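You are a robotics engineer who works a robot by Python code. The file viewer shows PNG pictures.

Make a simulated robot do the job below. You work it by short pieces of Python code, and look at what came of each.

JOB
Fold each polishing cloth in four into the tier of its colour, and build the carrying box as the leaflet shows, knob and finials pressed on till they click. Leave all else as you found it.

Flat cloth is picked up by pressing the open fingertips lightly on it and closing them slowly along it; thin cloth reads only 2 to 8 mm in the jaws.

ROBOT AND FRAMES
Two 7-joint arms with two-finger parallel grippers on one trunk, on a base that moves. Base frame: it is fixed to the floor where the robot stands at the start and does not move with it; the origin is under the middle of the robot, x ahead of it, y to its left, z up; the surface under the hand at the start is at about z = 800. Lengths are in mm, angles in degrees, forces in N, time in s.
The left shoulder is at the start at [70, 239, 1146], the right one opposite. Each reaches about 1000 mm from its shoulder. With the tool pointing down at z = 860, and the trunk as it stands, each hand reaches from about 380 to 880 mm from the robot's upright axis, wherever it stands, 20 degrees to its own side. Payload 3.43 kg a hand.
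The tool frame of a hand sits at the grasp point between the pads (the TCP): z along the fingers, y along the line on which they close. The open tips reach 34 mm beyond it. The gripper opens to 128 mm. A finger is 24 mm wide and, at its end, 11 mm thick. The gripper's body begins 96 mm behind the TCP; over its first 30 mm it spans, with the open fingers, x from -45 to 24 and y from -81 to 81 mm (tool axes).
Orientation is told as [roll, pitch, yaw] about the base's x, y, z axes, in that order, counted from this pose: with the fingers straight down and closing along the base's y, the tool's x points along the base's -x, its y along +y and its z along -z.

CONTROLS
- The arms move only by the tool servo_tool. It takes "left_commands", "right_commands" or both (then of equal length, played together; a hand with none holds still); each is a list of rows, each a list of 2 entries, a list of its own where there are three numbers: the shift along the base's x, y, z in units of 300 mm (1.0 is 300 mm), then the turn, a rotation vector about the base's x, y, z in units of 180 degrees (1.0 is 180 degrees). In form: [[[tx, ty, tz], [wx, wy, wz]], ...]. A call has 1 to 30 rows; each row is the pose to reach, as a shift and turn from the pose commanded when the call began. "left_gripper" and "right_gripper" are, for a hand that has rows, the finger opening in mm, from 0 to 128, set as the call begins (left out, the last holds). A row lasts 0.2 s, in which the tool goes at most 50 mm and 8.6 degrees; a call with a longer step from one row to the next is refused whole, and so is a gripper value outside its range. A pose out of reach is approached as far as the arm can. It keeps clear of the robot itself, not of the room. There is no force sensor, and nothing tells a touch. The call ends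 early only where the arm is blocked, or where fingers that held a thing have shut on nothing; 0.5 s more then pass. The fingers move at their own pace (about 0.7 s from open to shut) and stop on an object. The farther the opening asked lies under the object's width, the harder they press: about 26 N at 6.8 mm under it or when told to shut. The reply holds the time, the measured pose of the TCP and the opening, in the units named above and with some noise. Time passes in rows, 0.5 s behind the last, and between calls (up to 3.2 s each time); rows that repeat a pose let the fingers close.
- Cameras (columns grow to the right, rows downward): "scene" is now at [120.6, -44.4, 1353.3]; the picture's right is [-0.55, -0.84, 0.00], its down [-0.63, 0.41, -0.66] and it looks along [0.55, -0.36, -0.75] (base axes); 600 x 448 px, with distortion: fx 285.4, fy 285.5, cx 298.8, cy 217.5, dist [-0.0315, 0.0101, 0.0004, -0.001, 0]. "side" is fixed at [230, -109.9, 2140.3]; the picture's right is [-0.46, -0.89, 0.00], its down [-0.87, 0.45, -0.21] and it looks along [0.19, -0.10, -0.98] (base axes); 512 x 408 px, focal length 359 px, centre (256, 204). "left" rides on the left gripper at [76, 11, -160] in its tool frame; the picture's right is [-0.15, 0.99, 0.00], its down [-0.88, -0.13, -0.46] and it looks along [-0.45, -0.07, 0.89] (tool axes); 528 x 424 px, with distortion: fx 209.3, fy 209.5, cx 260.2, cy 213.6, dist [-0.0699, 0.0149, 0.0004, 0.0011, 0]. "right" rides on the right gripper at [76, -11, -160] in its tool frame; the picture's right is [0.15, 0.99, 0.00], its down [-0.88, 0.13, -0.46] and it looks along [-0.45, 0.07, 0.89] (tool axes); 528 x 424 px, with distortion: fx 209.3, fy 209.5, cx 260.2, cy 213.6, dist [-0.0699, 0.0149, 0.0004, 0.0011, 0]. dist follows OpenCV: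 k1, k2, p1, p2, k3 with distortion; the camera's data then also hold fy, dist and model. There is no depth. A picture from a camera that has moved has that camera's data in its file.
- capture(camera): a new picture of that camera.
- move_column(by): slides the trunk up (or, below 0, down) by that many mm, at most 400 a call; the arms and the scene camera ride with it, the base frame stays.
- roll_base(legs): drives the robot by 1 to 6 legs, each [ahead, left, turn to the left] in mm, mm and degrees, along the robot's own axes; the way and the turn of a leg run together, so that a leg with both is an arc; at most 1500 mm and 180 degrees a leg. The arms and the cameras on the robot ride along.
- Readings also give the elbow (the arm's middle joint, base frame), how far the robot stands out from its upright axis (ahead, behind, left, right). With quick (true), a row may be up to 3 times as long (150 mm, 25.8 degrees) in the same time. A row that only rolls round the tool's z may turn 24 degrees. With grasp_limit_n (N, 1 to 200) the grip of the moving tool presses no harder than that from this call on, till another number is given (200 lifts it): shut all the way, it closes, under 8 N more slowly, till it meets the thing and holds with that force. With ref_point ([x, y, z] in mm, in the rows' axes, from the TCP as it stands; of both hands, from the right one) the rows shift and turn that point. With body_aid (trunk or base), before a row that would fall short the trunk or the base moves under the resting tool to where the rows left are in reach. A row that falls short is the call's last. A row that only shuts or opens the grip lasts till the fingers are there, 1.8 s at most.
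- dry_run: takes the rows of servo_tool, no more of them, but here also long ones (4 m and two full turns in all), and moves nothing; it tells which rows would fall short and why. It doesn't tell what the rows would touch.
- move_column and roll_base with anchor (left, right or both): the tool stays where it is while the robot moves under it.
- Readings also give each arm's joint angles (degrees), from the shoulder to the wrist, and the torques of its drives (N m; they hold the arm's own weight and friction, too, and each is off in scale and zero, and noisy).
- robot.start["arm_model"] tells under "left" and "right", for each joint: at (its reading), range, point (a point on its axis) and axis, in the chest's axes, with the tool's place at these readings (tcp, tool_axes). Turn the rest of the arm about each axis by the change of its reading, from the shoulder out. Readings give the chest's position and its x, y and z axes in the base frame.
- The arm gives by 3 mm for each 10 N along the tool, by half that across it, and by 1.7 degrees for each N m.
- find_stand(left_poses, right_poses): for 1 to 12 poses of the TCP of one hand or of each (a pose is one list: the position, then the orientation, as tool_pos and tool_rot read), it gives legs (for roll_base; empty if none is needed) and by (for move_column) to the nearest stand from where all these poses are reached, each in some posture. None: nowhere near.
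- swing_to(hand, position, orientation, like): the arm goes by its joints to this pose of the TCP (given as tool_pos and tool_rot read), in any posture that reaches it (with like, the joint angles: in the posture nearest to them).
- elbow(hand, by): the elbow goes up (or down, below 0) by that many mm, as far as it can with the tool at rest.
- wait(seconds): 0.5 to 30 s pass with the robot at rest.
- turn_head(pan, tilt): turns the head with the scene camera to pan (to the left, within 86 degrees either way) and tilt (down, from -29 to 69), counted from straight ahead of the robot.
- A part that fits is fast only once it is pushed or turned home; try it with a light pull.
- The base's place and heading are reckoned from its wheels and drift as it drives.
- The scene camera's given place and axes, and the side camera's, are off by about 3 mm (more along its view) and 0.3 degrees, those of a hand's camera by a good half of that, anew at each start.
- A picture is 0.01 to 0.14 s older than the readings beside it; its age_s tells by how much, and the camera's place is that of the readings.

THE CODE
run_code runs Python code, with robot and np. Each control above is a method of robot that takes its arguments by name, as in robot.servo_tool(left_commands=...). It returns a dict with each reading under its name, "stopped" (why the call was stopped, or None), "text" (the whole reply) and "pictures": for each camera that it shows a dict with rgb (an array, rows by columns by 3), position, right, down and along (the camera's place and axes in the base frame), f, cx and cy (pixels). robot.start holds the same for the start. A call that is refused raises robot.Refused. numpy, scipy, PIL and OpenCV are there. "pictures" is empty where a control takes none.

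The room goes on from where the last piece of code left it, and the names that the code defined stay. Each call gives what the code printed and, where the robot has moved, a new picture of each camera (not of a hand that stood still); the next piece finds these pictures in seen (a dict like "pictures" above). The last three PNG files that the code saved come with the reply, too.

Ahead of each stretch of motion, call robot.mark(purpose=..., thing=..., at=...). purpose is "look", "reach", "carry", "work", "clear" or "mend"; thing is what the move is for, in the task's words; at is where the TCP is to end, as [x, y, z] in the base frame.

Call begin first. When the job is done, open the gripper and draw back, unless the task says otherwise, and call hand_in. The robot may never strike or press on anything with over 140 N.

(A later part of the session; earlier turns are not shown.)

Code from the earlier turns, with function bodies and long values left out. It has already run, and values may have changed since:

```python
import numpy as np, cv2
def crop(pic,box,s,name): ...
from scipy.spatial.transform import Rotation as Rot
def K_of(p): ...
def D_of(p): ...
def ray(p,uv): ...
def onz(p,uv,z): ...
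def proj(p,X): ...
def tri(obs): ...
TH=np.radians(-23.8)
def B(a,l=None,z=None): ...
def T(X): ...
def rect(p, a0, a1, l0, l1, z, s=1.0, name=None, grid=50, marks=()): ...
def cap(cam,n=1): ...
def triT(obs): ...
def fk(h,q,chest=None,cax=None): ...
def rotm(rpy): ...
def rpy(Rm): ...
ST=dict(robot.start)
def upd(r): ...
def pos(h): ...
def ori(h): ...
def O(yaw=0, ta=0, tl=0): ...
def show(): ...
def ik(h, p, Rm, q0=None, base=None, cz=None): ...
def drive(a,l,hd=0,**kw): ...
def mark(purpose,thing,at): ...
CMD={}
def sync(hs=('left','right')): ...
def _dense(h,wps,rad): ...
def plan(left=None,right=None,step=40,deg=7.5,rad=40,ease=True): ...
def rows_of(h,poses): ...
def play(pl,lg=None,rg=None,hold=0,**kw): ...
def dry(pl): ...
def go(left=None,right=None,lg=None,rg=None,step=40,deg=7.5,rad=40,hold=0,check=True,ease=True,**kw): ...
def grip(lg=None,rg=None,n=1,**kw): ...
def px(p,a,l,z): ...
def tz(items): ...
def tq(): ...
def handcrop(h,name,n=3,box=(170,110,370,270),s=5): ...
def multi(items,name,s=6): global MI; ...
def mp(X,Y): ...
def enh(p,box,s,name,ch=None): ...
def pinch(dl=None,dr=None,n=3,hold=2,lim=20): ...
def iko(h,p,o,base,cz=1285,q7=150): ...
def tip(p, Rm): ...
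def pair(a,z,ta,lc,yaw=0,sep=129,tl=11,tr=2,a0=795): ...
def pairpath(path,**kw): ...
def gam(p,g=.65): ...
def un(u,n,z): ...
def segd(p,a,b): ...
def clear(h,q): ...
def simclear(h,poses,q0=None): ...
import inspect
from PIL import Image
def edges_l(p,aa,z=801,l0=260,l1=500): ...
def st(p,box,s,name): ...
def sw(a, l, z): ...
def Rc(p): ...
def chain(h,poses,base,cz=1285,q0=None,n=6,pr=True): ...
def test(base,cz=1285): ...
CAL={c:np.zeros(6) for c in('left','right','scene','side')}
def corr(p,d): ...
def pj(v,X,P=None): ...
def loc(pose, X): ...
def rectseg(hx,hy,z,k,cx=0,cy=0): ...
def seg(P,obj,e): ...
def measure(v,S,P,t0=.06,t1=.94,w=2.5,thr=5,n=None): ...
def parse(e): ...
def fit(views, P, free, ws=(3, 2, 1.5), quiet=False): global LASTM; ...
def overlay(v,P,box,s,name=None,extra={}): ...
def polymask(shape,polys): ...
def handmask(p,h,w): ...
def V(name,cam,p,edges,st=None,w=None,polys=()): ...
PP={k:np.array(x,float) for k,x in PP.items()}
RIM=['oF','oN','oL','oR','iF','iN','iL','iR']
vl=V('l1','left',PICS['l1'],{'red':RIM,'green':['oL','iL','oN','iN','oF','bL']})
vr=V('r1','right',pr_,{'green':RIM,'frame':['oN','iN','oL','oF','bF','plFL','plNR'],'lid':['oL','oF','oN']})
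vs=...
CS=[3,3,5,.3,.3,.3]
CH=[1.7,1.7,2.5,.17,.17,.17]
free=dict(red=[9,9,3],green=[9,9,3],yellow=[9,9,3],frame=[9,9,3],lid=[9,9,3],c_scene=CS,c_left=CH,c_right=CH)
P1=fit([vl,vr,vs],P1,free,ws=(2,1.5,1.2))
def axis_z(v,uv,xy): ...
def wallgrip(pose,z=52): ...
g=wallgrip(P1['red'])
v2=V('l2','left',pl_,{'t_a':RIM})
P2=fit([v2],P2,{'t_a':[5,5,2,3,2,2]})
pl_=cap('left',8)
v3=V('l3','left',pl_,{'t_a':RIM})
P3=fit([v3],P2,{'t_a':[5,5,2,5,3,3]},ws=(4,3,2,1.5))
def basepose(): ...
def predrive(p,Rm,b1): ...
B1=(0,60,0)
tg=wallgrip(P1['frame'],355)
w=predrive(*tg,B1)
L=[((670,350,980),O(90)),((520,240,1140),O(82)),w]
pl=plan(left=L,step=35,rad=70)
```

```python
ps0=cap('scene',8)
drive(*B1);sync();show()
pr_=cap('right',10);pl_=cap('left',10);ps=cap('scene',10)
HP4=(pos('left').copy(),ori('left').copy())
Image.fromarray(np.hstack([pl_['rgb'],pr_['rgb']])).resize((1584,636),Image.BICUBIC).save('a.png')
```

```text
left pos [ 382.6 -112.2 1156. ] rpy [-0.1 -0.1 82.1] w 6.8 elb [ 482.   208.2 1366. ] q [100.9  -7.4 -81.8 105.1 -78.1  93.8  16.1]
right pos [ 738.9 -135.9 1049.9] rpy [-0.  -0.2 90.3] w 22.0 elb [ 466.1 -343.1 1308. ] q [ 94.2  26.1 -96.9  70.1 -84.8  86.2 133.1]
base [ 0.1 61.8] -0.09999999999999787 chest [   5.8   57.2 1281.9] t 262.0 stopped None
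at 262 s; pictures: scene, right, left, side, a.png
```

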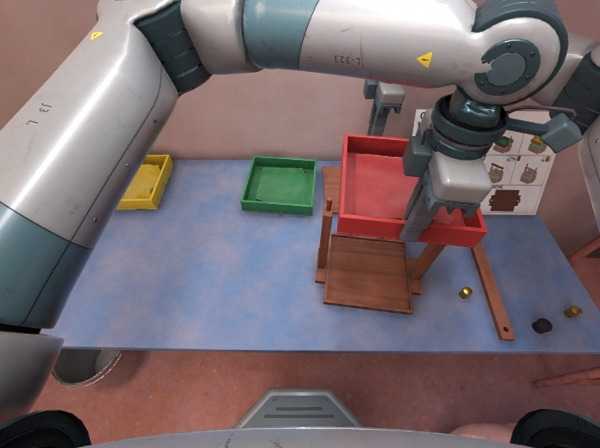

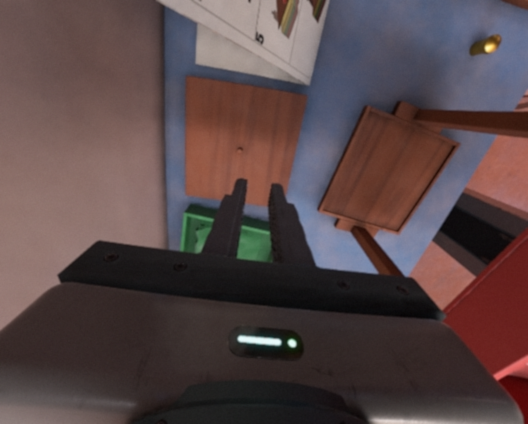

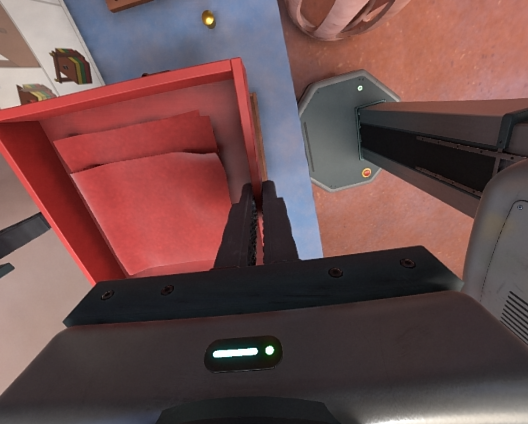

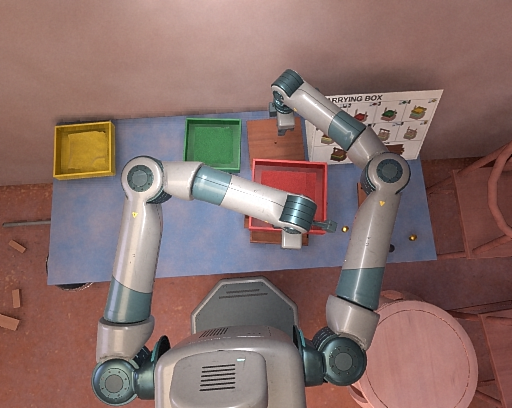

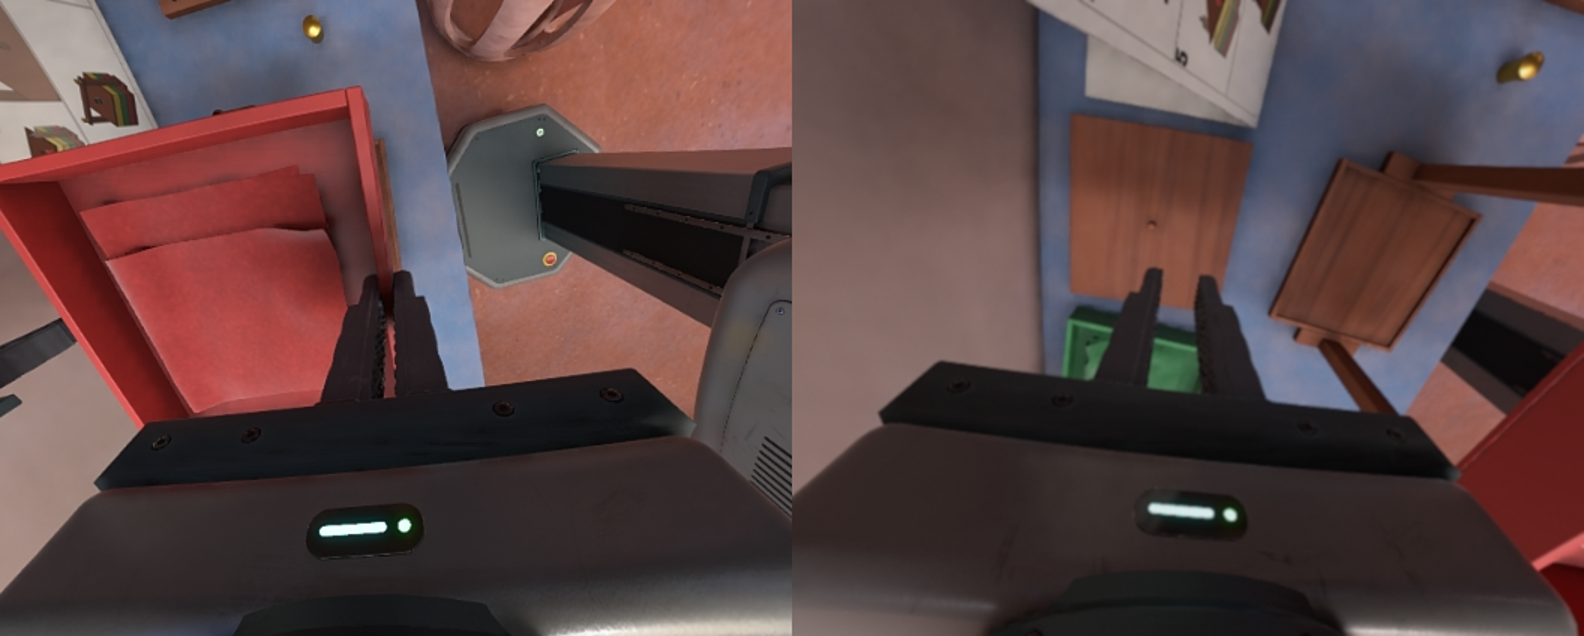

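```python
for v in (vl,vr,vs,v2,v3): v['st']='st1'
P4={k:x.copy() for k,x in P1.items()};P4['st1']=np.zeros(3)
P4['t_a']=np.r_[P1['red'],0,0,0]
def tier_from_hand(hp,rel=None):
    p_,R__=hp;yaw=np.degrees(np.arctan2(-R__[1,1],-R__[0,1]))  # tool y is along -a at yaw 90
    c=p_+Rot.from_euler('z',yaw,degrees=True).apply([99.4,0,0]);return np.array([c[0],c[1],yaw,p_[2]-853,0,0.4])
P4['t_b']=tier_from_hand(HP4);print(P4['t_b'])
v4=V('l4','left',pl_,{'t_b':['oF','iF','oR','iR','oN','iN'],'frame':[]})
v5=V('r4','right',pr_,{'frame':['oN','iN',('oL',.8,.97),('oL',.03,.2),('oR',.8,.97),('oR',.03,.2),'oF','bF',('plFL',.06,.4),('plNR',.15,.5),('prFR',.06,.8),('prNL',.2,.8)],'lid':['oL','oF','oN','oR']})
v6=V('s4','scene',ps,{'green':RIM+['bN'],'t_b':['oL','iL',('oF',.6,.97),('iF',.6,.97),('oN',.6,.97),('iN',.6,.97),('bN',.6,.97),('bN',.03,.4),('oN',.03,.3),'vNL','vNR'],'frame':['oN','bN',('oR',.03,.22),('oL',.03,.22),'plFL',('plNR',.06,.6),('prNR',.06,.45),('prFL',.06,.3),'slN','slL'],'yellow':['oR','iR',('oN',.06,.4),('bN',.06,.4)]})
overlay(v4,P4,(0,0,300,290),4,'a.png');overlay(v5,P4,(160,50,528,300),3.5,'b.png');overlay(v6,P4,(230,120,500,330),5,'c.png')
```

```text
[ 481.1 -125.9   -7.9  303.     0.     0.4]
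at 262 s; pictures: a.png, b.png, c.png
```

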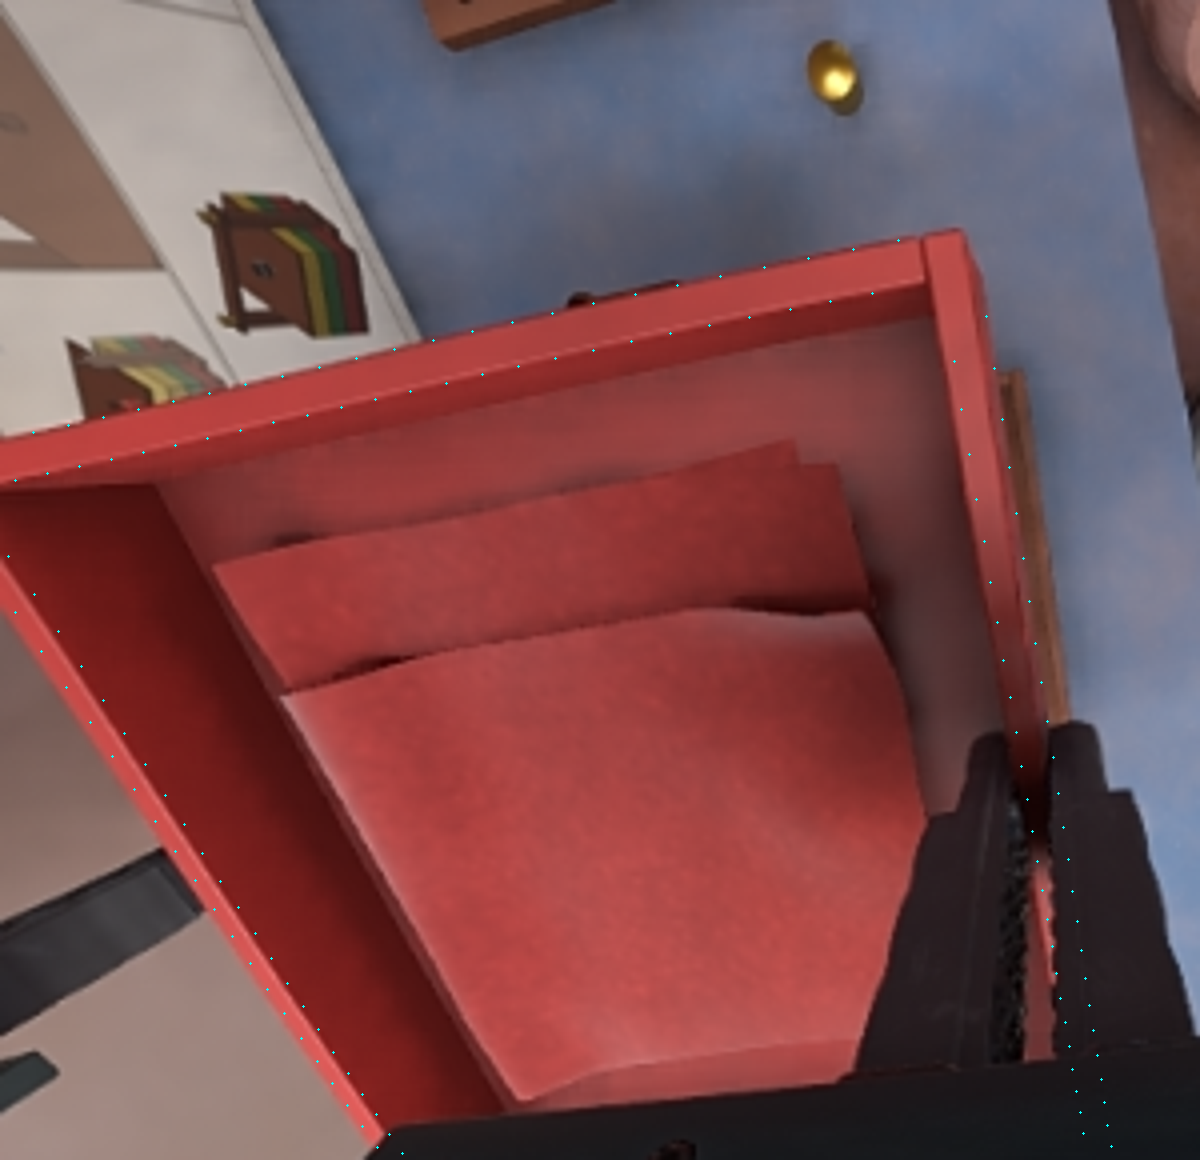

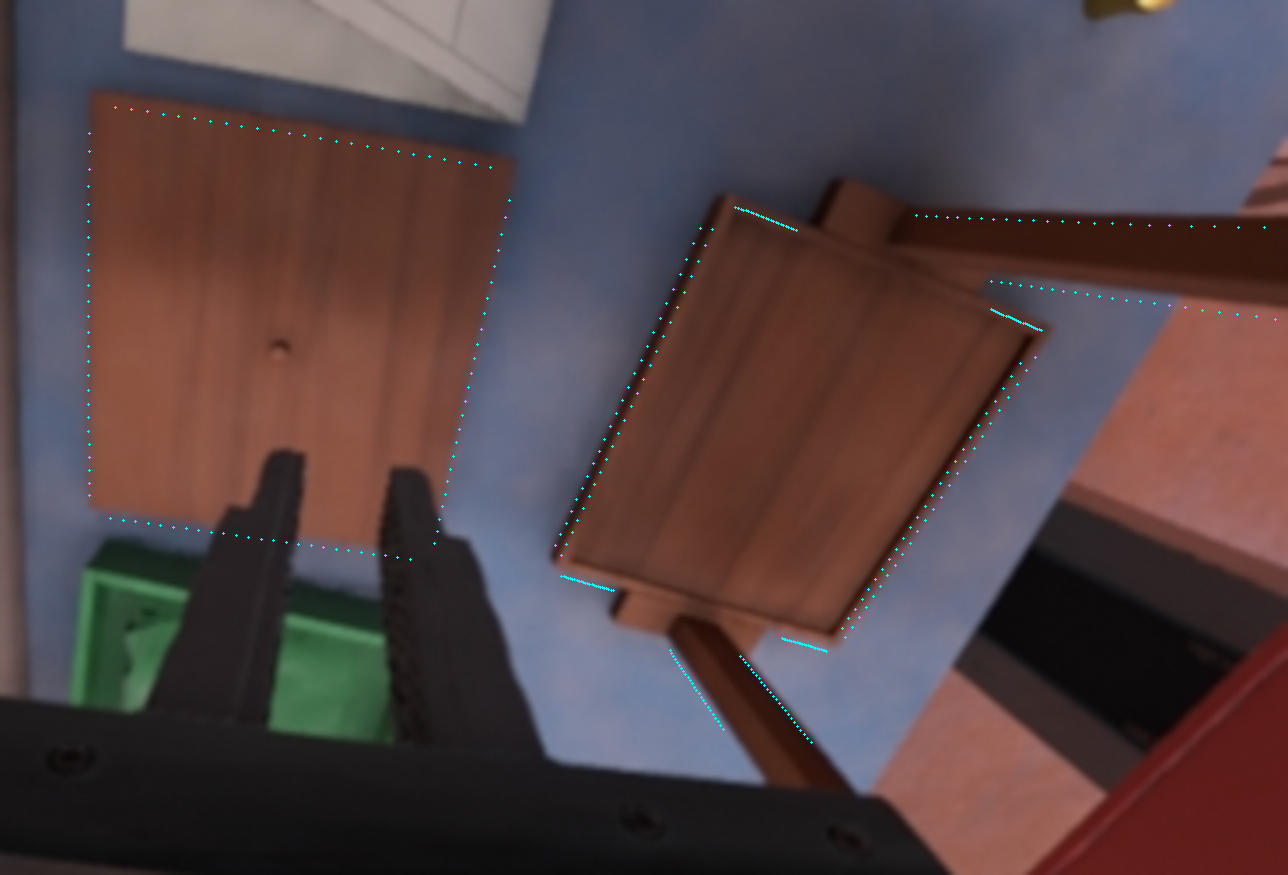

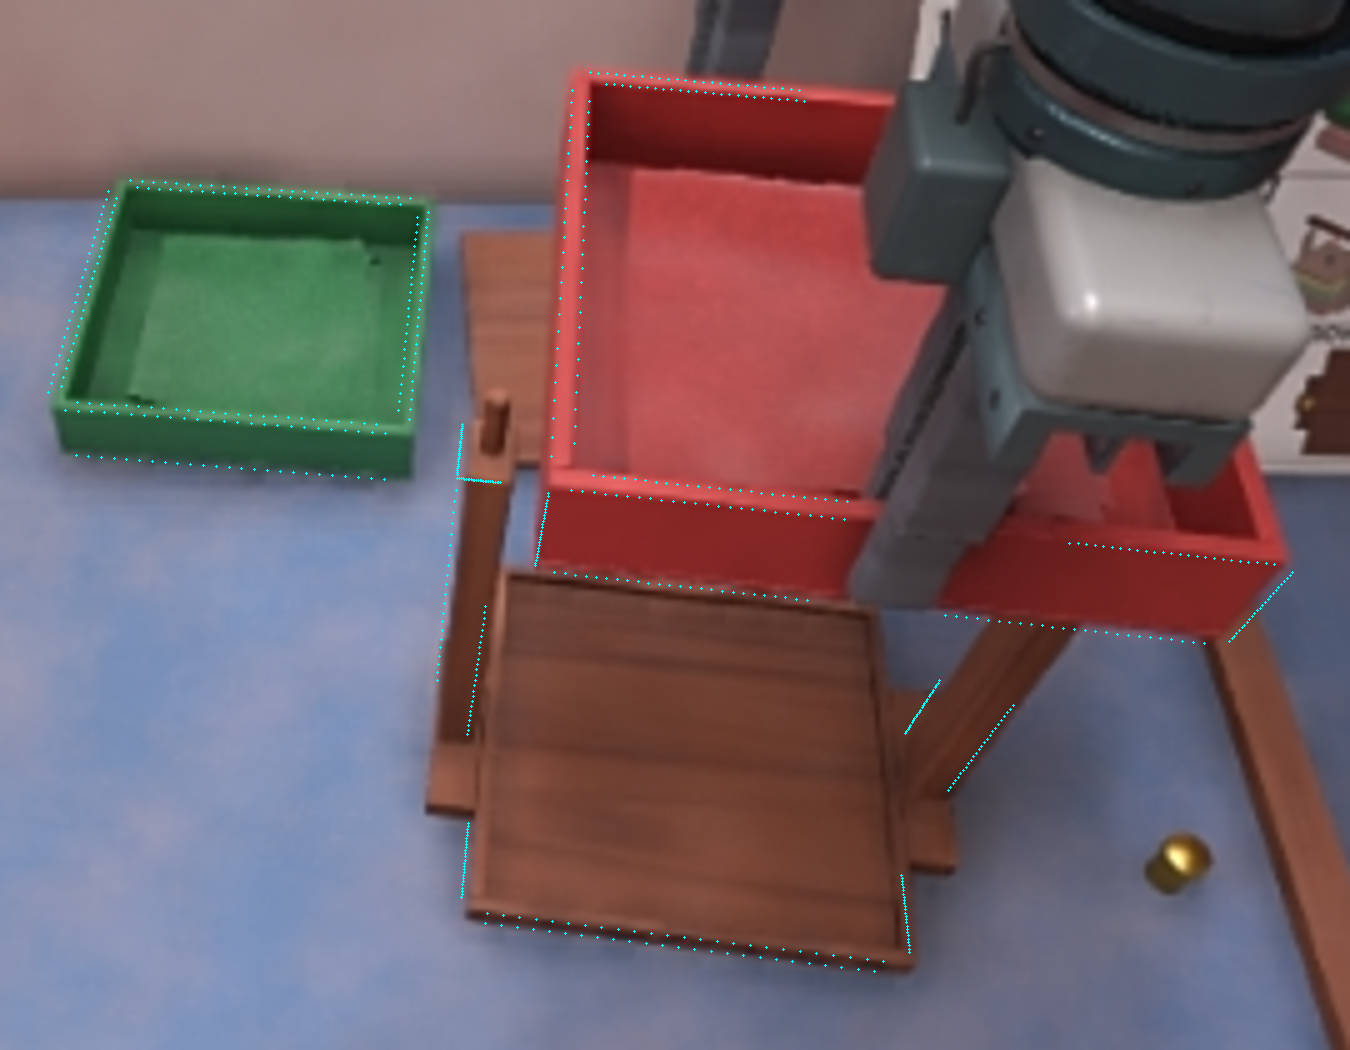

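```python
for cam in('scene','left','right'):
    for i in range(3):
        r=robot.capture(camera=cam);p=r['pictures'][cam];print(cam,T(np.array(p['position'])).round(2),np.round(p['along'],4),np.round(p['right'],4))
print(r['text'][:1500]); print([k for k in r])
print(T(np.array(ps['position'])),T(np.array(pl_['position'])),T(np.array(pr_['position'])))
```

```text
scene [ 131.7   56.5 1485.1] [ 0.6 -0.2 -0.8] [-0.4 -0.9 -0. ]
scene [ 131.7   56.5 1485.1] [ 0.6 -0.2 -0.8] [-0.4 -0.9 -0. ]
scene [ 131.7   56.5 1485.1] [ 0.6 -0.2 -0.8] [-0.4 -0.9 -0. ]
left [ 362.1 -185.6 1314.5] [ 0.3  0.4 -0.9] [-0.8  0.6 -0. ]
left [ 362.1 -185.6 1314.5] [ 0.3  0.4 -0.9] [-0.8  0.6 -0. ]
left [ 362.1 -185.6 1314.5] [ 0.3  0.4 -0.9] [-0.8  0.6 -0. ]
right [ 751.3 -212.4 1209.5] [ 0.1  0.4 -0.9] [-1.   0.3 -0. ]
right [ 751.3 -212.4 1209.5] [ 0.1  0.4 -0.9] [-1.   0.3 -0. ]
right [ 751.3 -212.4 1209.5] [ 0.1  0.4 -0.9] [-1.   0.3 -0. ]
taken
['stopped', 'text', 'taken', 'pictures']
[ 131.7   56.5 1485.1] [ 362.1 -185.6 1314.5] [ 751.3 -212.4 1209.5]
at 262 s; pictures: none, as the robot has not moved
```

```python
def pj(v,X,P=None):
    d=CAL[v['cam']] if P is None or ('c_'+v['cam']) not in P else P['c_'+v['cam']]
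    if P is not None and 'n_'+v['name'] in P: d=d+P['n_'+v['name']]
    X=np.array(X,float)
    if P is not None and v.get('st') in P:
        s=P[v['st']];X=(X-[600,100,0])@Rot.from_euler('z',s[2],degrees=True).as_matrix().T+[600+s[0],100+s[1],0]
    return proj(corr(v['p'],d),B(X))
NS=[.6,.6,.6,.13,.13,.13]
def nuis(P,free,views,sig=NS):
    for v in views:
        P.setdefault('n_'+v['name'],np.zeros(6));free['n_'+v['name']]=sig
def fit2(views,P,free,zero=(),**k):
    # priors of camera corrections are centred on zero
    return fit(views,P,free,**k)
src=inspect.getsource(fit).replace("P0={k:x.copy() for k,x in P.items()}","P0={k:(x*0 if (k[:2]=='n_' or (k[:2]=='c_' and zeroc)) else x.copy()) for k,x in P.items()}").replace("quiet=False)","quiet=False,zeroc=False)").replace("for k in free:print(","for k in [k for k in free if k[:2]!='n_']:print(")
exec(src,globals())
for o in('frame','lid','green','yellow','red'):P4[o][1]=P1[o][1]-5
P4['st1']=np.array([0,5.,0]);P4['t_b'][0]+=1.5;P4['t_b'][1]-=0
v2['edges']={'t_a':['oF','iF','oR','iR','oN','iN']};P4['t_a'][1]=P4['red'][1]
views=[vl,vr,vs,v2,v4,v5,v6]
free=dict(red=[9,9,3],green=[9,9,3],yellow=[9,9,3],frame=[9,9,3],lid=[9,9,3],st1=[9,9,1],t_a=[5,5,1,0,0,0],t_b=[5,5,1,3,.5,.7])
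nuis(P4,free,views)
P5=fit(views,P4,free,ws=(3,2),quiet=True)
free.update(c_scene=CS,c_left=CH,c_right=CH,tier=[2,2,.3,2,2,0],fdim=[2,2,.5,2,3,2,2,5],ldim=[2,2,2,0])
P5=fit(views,P5,free,ws=(1.5,1.2),zeroc=True)
overlay(v4,P5,(0,0,300,290),4,'a.png');overlay(v5,P5,(160,50,528,300),3.5,'b.png');overlay(v6,P5,(230,120,500,330),5,'c.png')
print(CMD['left'][0],HP4[0],tier_from_hand(HP4))
```

```text
red [792.23, 362.19, 1.84] +- [0.79, 0.63, 0.11]
green [779.57, 110.78, -5.97] +- [0.58, 0.62, 0.09]
yellow [797.45, 604.12, 0.63] +- [1.03, 0.71, 0.16]
frame [482.08, -124.35, -7.91] +- [0.5, 0.5, 0.08]
lid [776.84, -133.89, 0.25] +- [0.52, 0.6, 0.11]
st1 [0.12, 3.74, 0.14] +- [0.68, 0.67, 0.09]
t_a [793.13, 362.43, 1.84, 0.0, 0.0, 0.0] +- [1.08, 1.03, 0.17, 0.0, 0.0, 0.0]
t_b [483.82, -126.13, -7.94, 301.78, -0.16, -0.1] +- [0.46, 0.48, 0.1, 0.42, 0.13, 0.1]
red [791.65, 364.01, 1.87] +- [1.51, 1.49, 0.14]
green [779.14, 111.73, -5.93] +- [1.3, 1.31, 0.13]
yellow [796.23, 606.51, 0.7] +- [1.85, 1.77, 0.19]
frame [480.69, -124.27, -7.85] +- [1.16, 1.18, 0.12]
lid [776.3, -133.93, 0.21] +- [1.29, 1.29, 0.14]
st1 [-0.17, 2.57, 0.11] +- [0.82, 0.93, 0.09]
t_a [793.1, 364.06, 1.83, 0.0, 0.0, 0.0] +- [1.59, 1.61, 0.2, 0.0, 0.0, 0.0]
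t_b [482.88, -126.17, -7.97, 302.43, -0.19, -0.09] +- [1.15, 1.18, 0.13, 0.65, 0.14, 0.12]
c_scene [-0.13, -4.35, -0.68, -0.17, 0.04, 0.01] +- [1.36, 1.25, 1.61, 0.1, 0.11, 0.12]
c_left [-0.19, -0.56, 0.99, 0.04, 0.12, 0.14] +- [1.12, 1.04, 1.0, 0.09, 0.12, 0.12]
c_right [0.97, 0.33, -0.29, -0.06, 0.11, -0.04] +- [1.22, 1.08, 1.21, 0.09, 0.11, 0.11]
tier [102.98, 108.05, 6.53, 47.27, 4.74, 11.0] +- [0.23, 0.22, 0.05, 0.57, 0.62, 0.0]
fdim [103.05, 108.14, 6.0, 13.95, 122.2, 14.79, 9.29, 239.73] +- [0.23, 0.23, 0.21, 0.45, 0.25, 0.19, 0.09, 0.69]
ldim [102.66, 107.33, 12.26, 6.0] +- [0.27, 0.29, 0.61, 0.0]
l1 red.oF:-0.2(30) red.oN:+0.4(30) red.oL:+0.1(11) red.oR:+0.2(30) red.iF:+0.2(30) red.iN:-0.0(30) red.iL:-0.1(10) red.iR:-0.1(30) green.oL:-0.3(30) green.iL:+0.1(30) green.oN:-0.1(3) green.iN:+0.6(2) green.oF:-0.0(4) green.bL:+0.3(18)
r1 green.oF:-0.1(23) green.oN:+0.2(7) green.oL:+0.7(5) green.oR:+0.1(26) green.iF:+0.1(20) green.iN:-0.2(5) green.iL:-0.2(4) green.iR:-0.2(25) frame.oN:+0.1(30) frame.iN:-0.1(30) frame.oL:-0.0(4) frame.oF:-0.1(25) frame.bF:+0.1(25) frame.plFL:-0.1(24) frame.plNR:+0.1(29) lid.oL:+0.1(25) lid.oF:+0.0(24) lid.oN:+0.0(24)
s1 green.oF:-0.1(13) green.oN:-0.0(16) green.oL:+0.1(10) green.oR:-0.1(10) green.iF:+0.1(13) green.iN:-0.1(15) green.iL:-0.1(9) green.iR:+0.1(9) green.bN:+0.2(14) yellow.oF:-0.2(14) yellow.oN:+0.2(17) yellow.oL:+0.0(11) yellow.oR:-0.0(10) yellow.iF:+0.2(14) yellow.iN:-0.2(16) yellow.iL:-0.1(10) yellow.iR:+0.2(10) yellow.bN:-0.1(16) red.oN:+0.1(16) red.bN:-0.1(14) red.oL:+0.1(7) red.oR:-0.2(10) frame.oN:-0.3(18) frame.bN:+0.3(18) frame.oF:-0.1(8) frame.iR:+0.1(15) frame.iF:-0.1(8) frame.oL:-0.0(3) frame.oR:-0.0(3) frame.oR:+0.3(3) frame.plFL:+0.0(13) frame.plNR:+0.1(13) frame.prFL:+0.1(16) frame.prNR:+0.0(16) frame.slN:-0.0(3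) frame.slL:-0.1(3) frame.srN:+0.3(3) frame.srL:-0.2(3) lid.oL:-0.1(10) lid.oF:-0.0(12) lid.oR:+0.2(11) lid.oN:+0.0(6)
l2 t_a.oF:-0.2(21) t_a.iF:+0.2(23) t_a.oR:+0.1(27) t_a.iR:-0.0(29) t_a.oN:-0.4(11) t_a.iN:+0.3(11)
l4 t_b.oF:-0.1(22) t_b.iF:+0.1(24) t_b.oR:+0.1(27) t_b.iR:-0.0(29) t_b.oN:-0.3(12) t_b.iN:+0.1(11)
r4 frame.oN:-0.3(3) frame.iN:+0.2(23) frame.oL:+0.1(3) frame.oR:+0.1(4) frame.oR:-0.1(4) frame.oF:-0.1(25) frame.bF:+0.1(25) frame.plFL:+0.4(9) frame.plNR:-0.4(9) frame.prFR:-0.0(27) frame.prNL:+0.0(25) lid.oL:+0.0(10) lid.oF:-0.0(26) lid.oN:-0.0(19) lid.oR:-0.0(27)
s4 green.oF:-0.3(13) green.oN:+0.1(16) green.oL:+0.1(7) green.oR:+0.1(10) green.iF:+0.1(13) green.iN:-0.2(15) green.iL:-0.1(9) green.iR:-0.0(9) green.bN:+0.1(15) t_b.oL:-0.2(18) t_b.iL:+0.1(17) t_b.oF:-0.1(10) t_b.iF:+0.2(10) t_b.oN:-0.0(13) t_b.iN:+0.1(12) t_b.bN:-0.1(12) t_b.bN:+0.0(12) t_b.oN:-0.0(10) t_b.vNL:+0.7(3) t_b.vNR:-0.0(4) frame.oN:-0.1(20) frame.bN:-0.0(19) frame.oR:+0.0(3) frame.oL:+0.4(3) frame.plFL:+0.1(12) frame.plNR:-0.6(7) frame.prNR:-0.2(6) frame.prFL:+0.2(3) frame.slN:+0.1(3) frame.slL:+0.1(3) yellow.oR:-0.1(10) yellow.iR:+0.1(10) yellow.oN:+0.3(6) yellow.bN:-0.5(5)
[ 382.6 -112.2 1156. ] [ 382.6 -112.2 1156. ] [ 481.1 -125.9   -7.9  303.     0.     0.4]
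at 262 s; pictures: a.png, b.png, c.png
```

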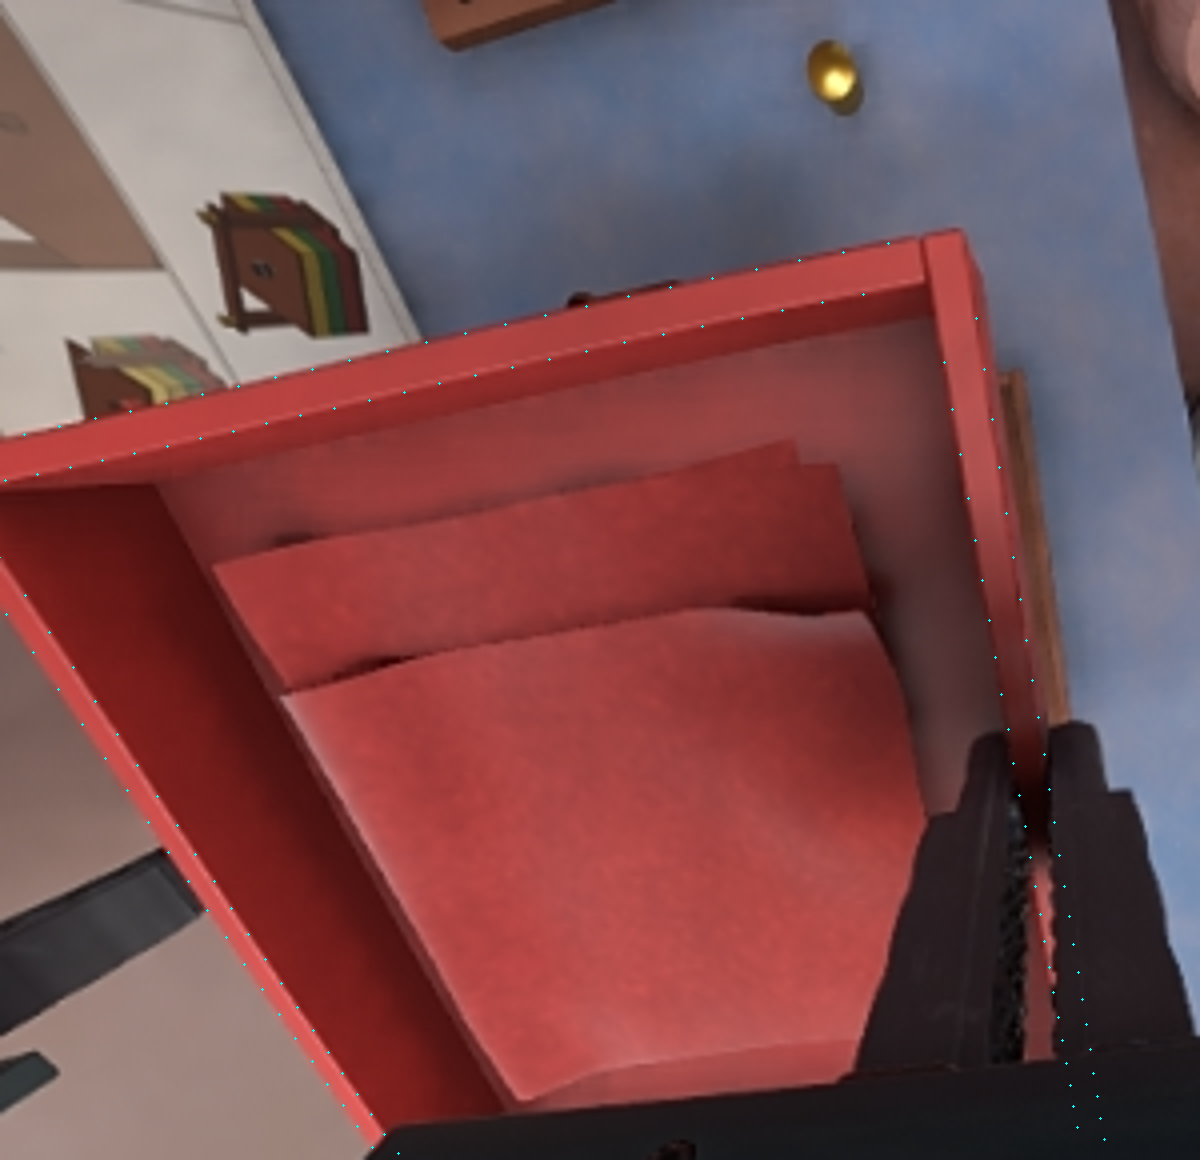

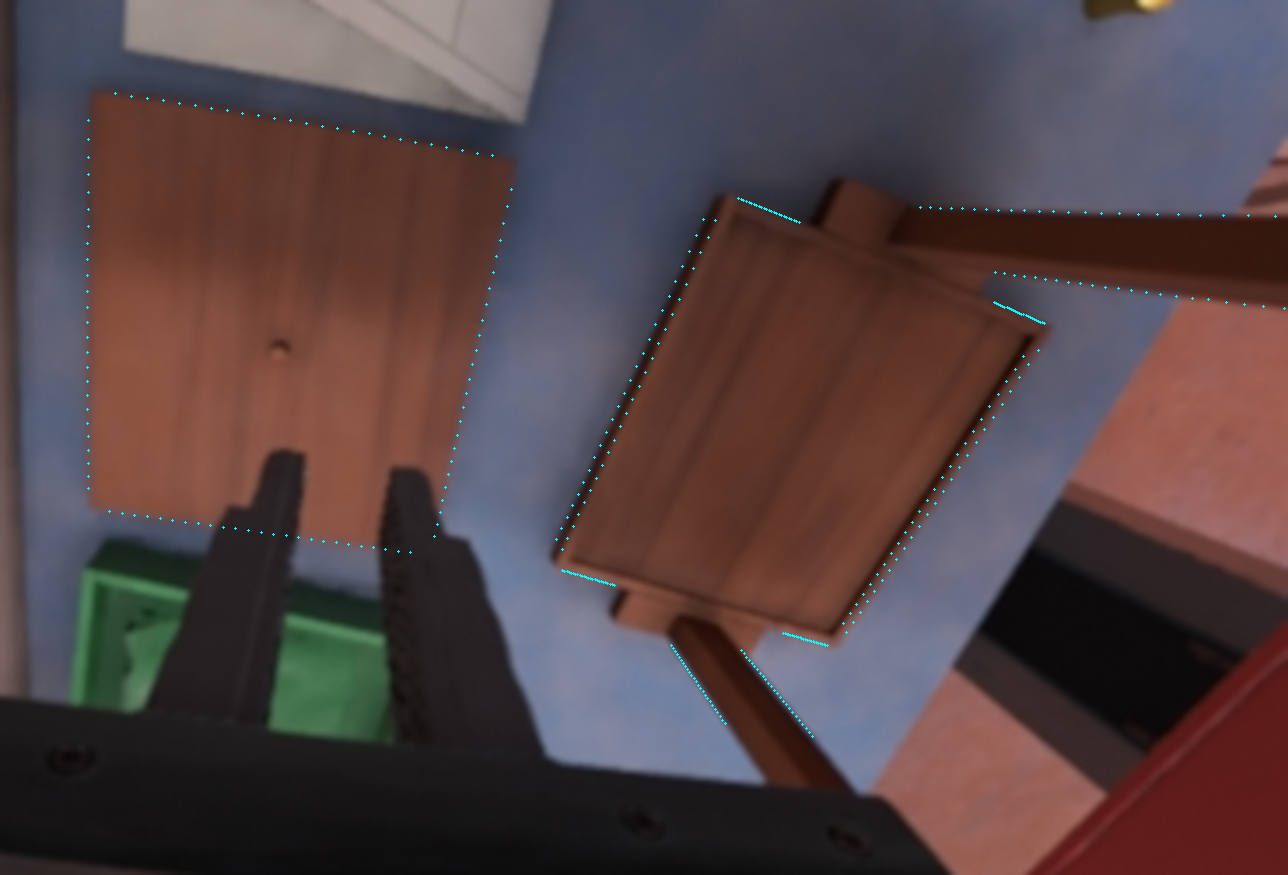

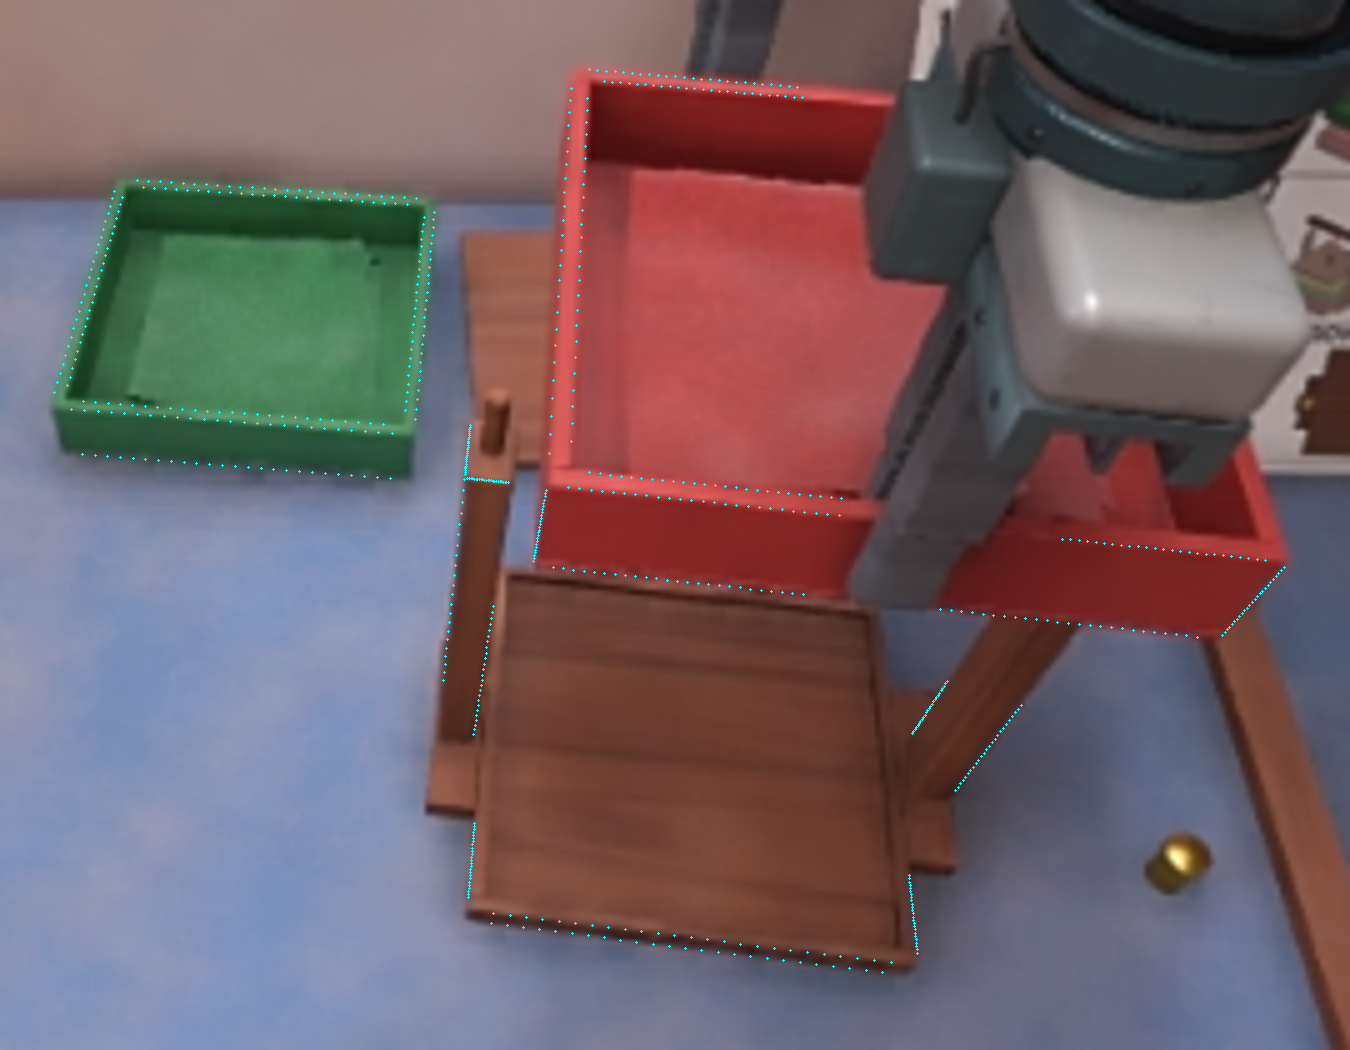

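```python
for c in('left','right','scene'): CAL[c]=P5['c_'+c].copy()
POSTS=[loc(P5['frame'],[0,s*122.2,0])[:2] for s in(1,-1)];print(POSTS)
def move_held(h,cur,tgt):
    # cur,tgt: 6-vector poses of the held thing; returns the hand pose
    def M(q):
        q=np.r_[q,np.zeros(6-len(q))];o=loc(q,[0,0,0]);return o,(loc(q,np.eye(3))-o).T
    o0,M0=M(cur);o1,M1=M(tgt);D=M1@M0.T;p_,R__=CMD[h]
    return (o1+D@(p_-o0),D@R__)
cur=P5['t_b'].copy();F=P5['frame']
w1=move_held('left',cur,np.r_[F,275,cur[4:]]);w2=move_held('left',cur,np.r_[F,30,cur[4:]])
pl=plan(left=[w1,w2],step=28,rad=10);print(dry(pl));simclear('left',pl['left'])
mark('carry','red tier into the frame',w2[0]-[0,0,21])
play(pl);show()
pr_=cap('right',10);pl_=cap('left',10);ps=cap('scene',10)
P6={k:x.copy() for k,x in P5.items()};P6['t_b']=np.r_[F,30,cur[4:]]
v7=V('l5','left',pl_,{'t_b':['oF','iF','oR','iR','oN','iN'],'frame':[('prFR',.3,.6),('prNL',.3,.6),('prFL',.3,.6),('prNR',.3,.6)]})
v8=V('r5','right',pr_,{'frame':['bF',('plFL',.06,.4),('prFR',.06,.8),('prNL',.4,.8)],'t_b':['oF','iF','bF','oR','iR','oL','iL','oN','iN']})
v9=V('s5','scene',ps,{'t_b':['oL','iL','oF','iF','oN','iN','bN','oR'],'frame':['oN','bN','plFL','plNR','prNR','slN','slL']})
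overlay(v7,P6,(0,0,300,290),4,'a.png');overlay(v8,P6,(300,70,528,290),5,'b.png');overlay(v9,P6,(290,170,490,330),6,'c.png')
```

```text
[array([497.4,  -3.2]), array([ 464. , -245.3])]
every row is in reach
0 [ 381.4 -111.3 1141.1] [ 99.  -7. -83. 105. -80.  93.  16.] 0.0 ((132, 'fing'), array([ 486.7,  208.8, 1354.7]))
3 [ 380.4 -110.5 1059.4] [ 93.  -7. -91. 107. -87.  88.  17.] 0.0 ((112, 'body'), array([ 492.2,  208. , 1304.1]))
6 [ 380.4 -110.5  977.6] [ 87.  -8. -98. 106. -95.  84.  17.] 0.0 ((71, 'body'), array([ 491.4,  206.1, 1252.5]))
9 [ 380.4 -110.5  895.8] [  80.   -8. -105.  103. -103.   80.   16.] 0.0 ((59, 'body'), array([ 483.9,  203.5, 1201. ]))
10 [ 380.4 -110.5  883.6] [  79.   -8. -106.  102. -104.   79.   16.] 0.0 ((55, 'fore'), array([ 482.2,  203. , 1193.3]))
left at [ 379.9 -109.7  883.1] err [-0.5  0.8 -0.5] [ 0.  -0.  -0.1] w 6.8 elb [ 480.4  204.2 1194. ]
left pos [ 379.9 -109.7  883.1] rpy [-0.1 -0.1 82.1] w 6.8 elb [ 480.4  204.2 1194. ] q [  79.1   -8.1 -105.8  103.1 -104.4   79.1   16.5]
right pos [ 738.9 -137.  1049.8] rpy [ 0.  -0.3 90.2] w 22.0 elb [ 465.2 -343.5 1308. ] q [ 94.2  26.2 -96.9  70.1 -84.8  86.2 133.1]
base [ 0.1 61.8] -0.09999999999999787 chest [   5.7   56.4 1281.9] t 265.4 stopped None
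at 265 s; pictures: scene, left, side, a.png, b.png, c.png
```

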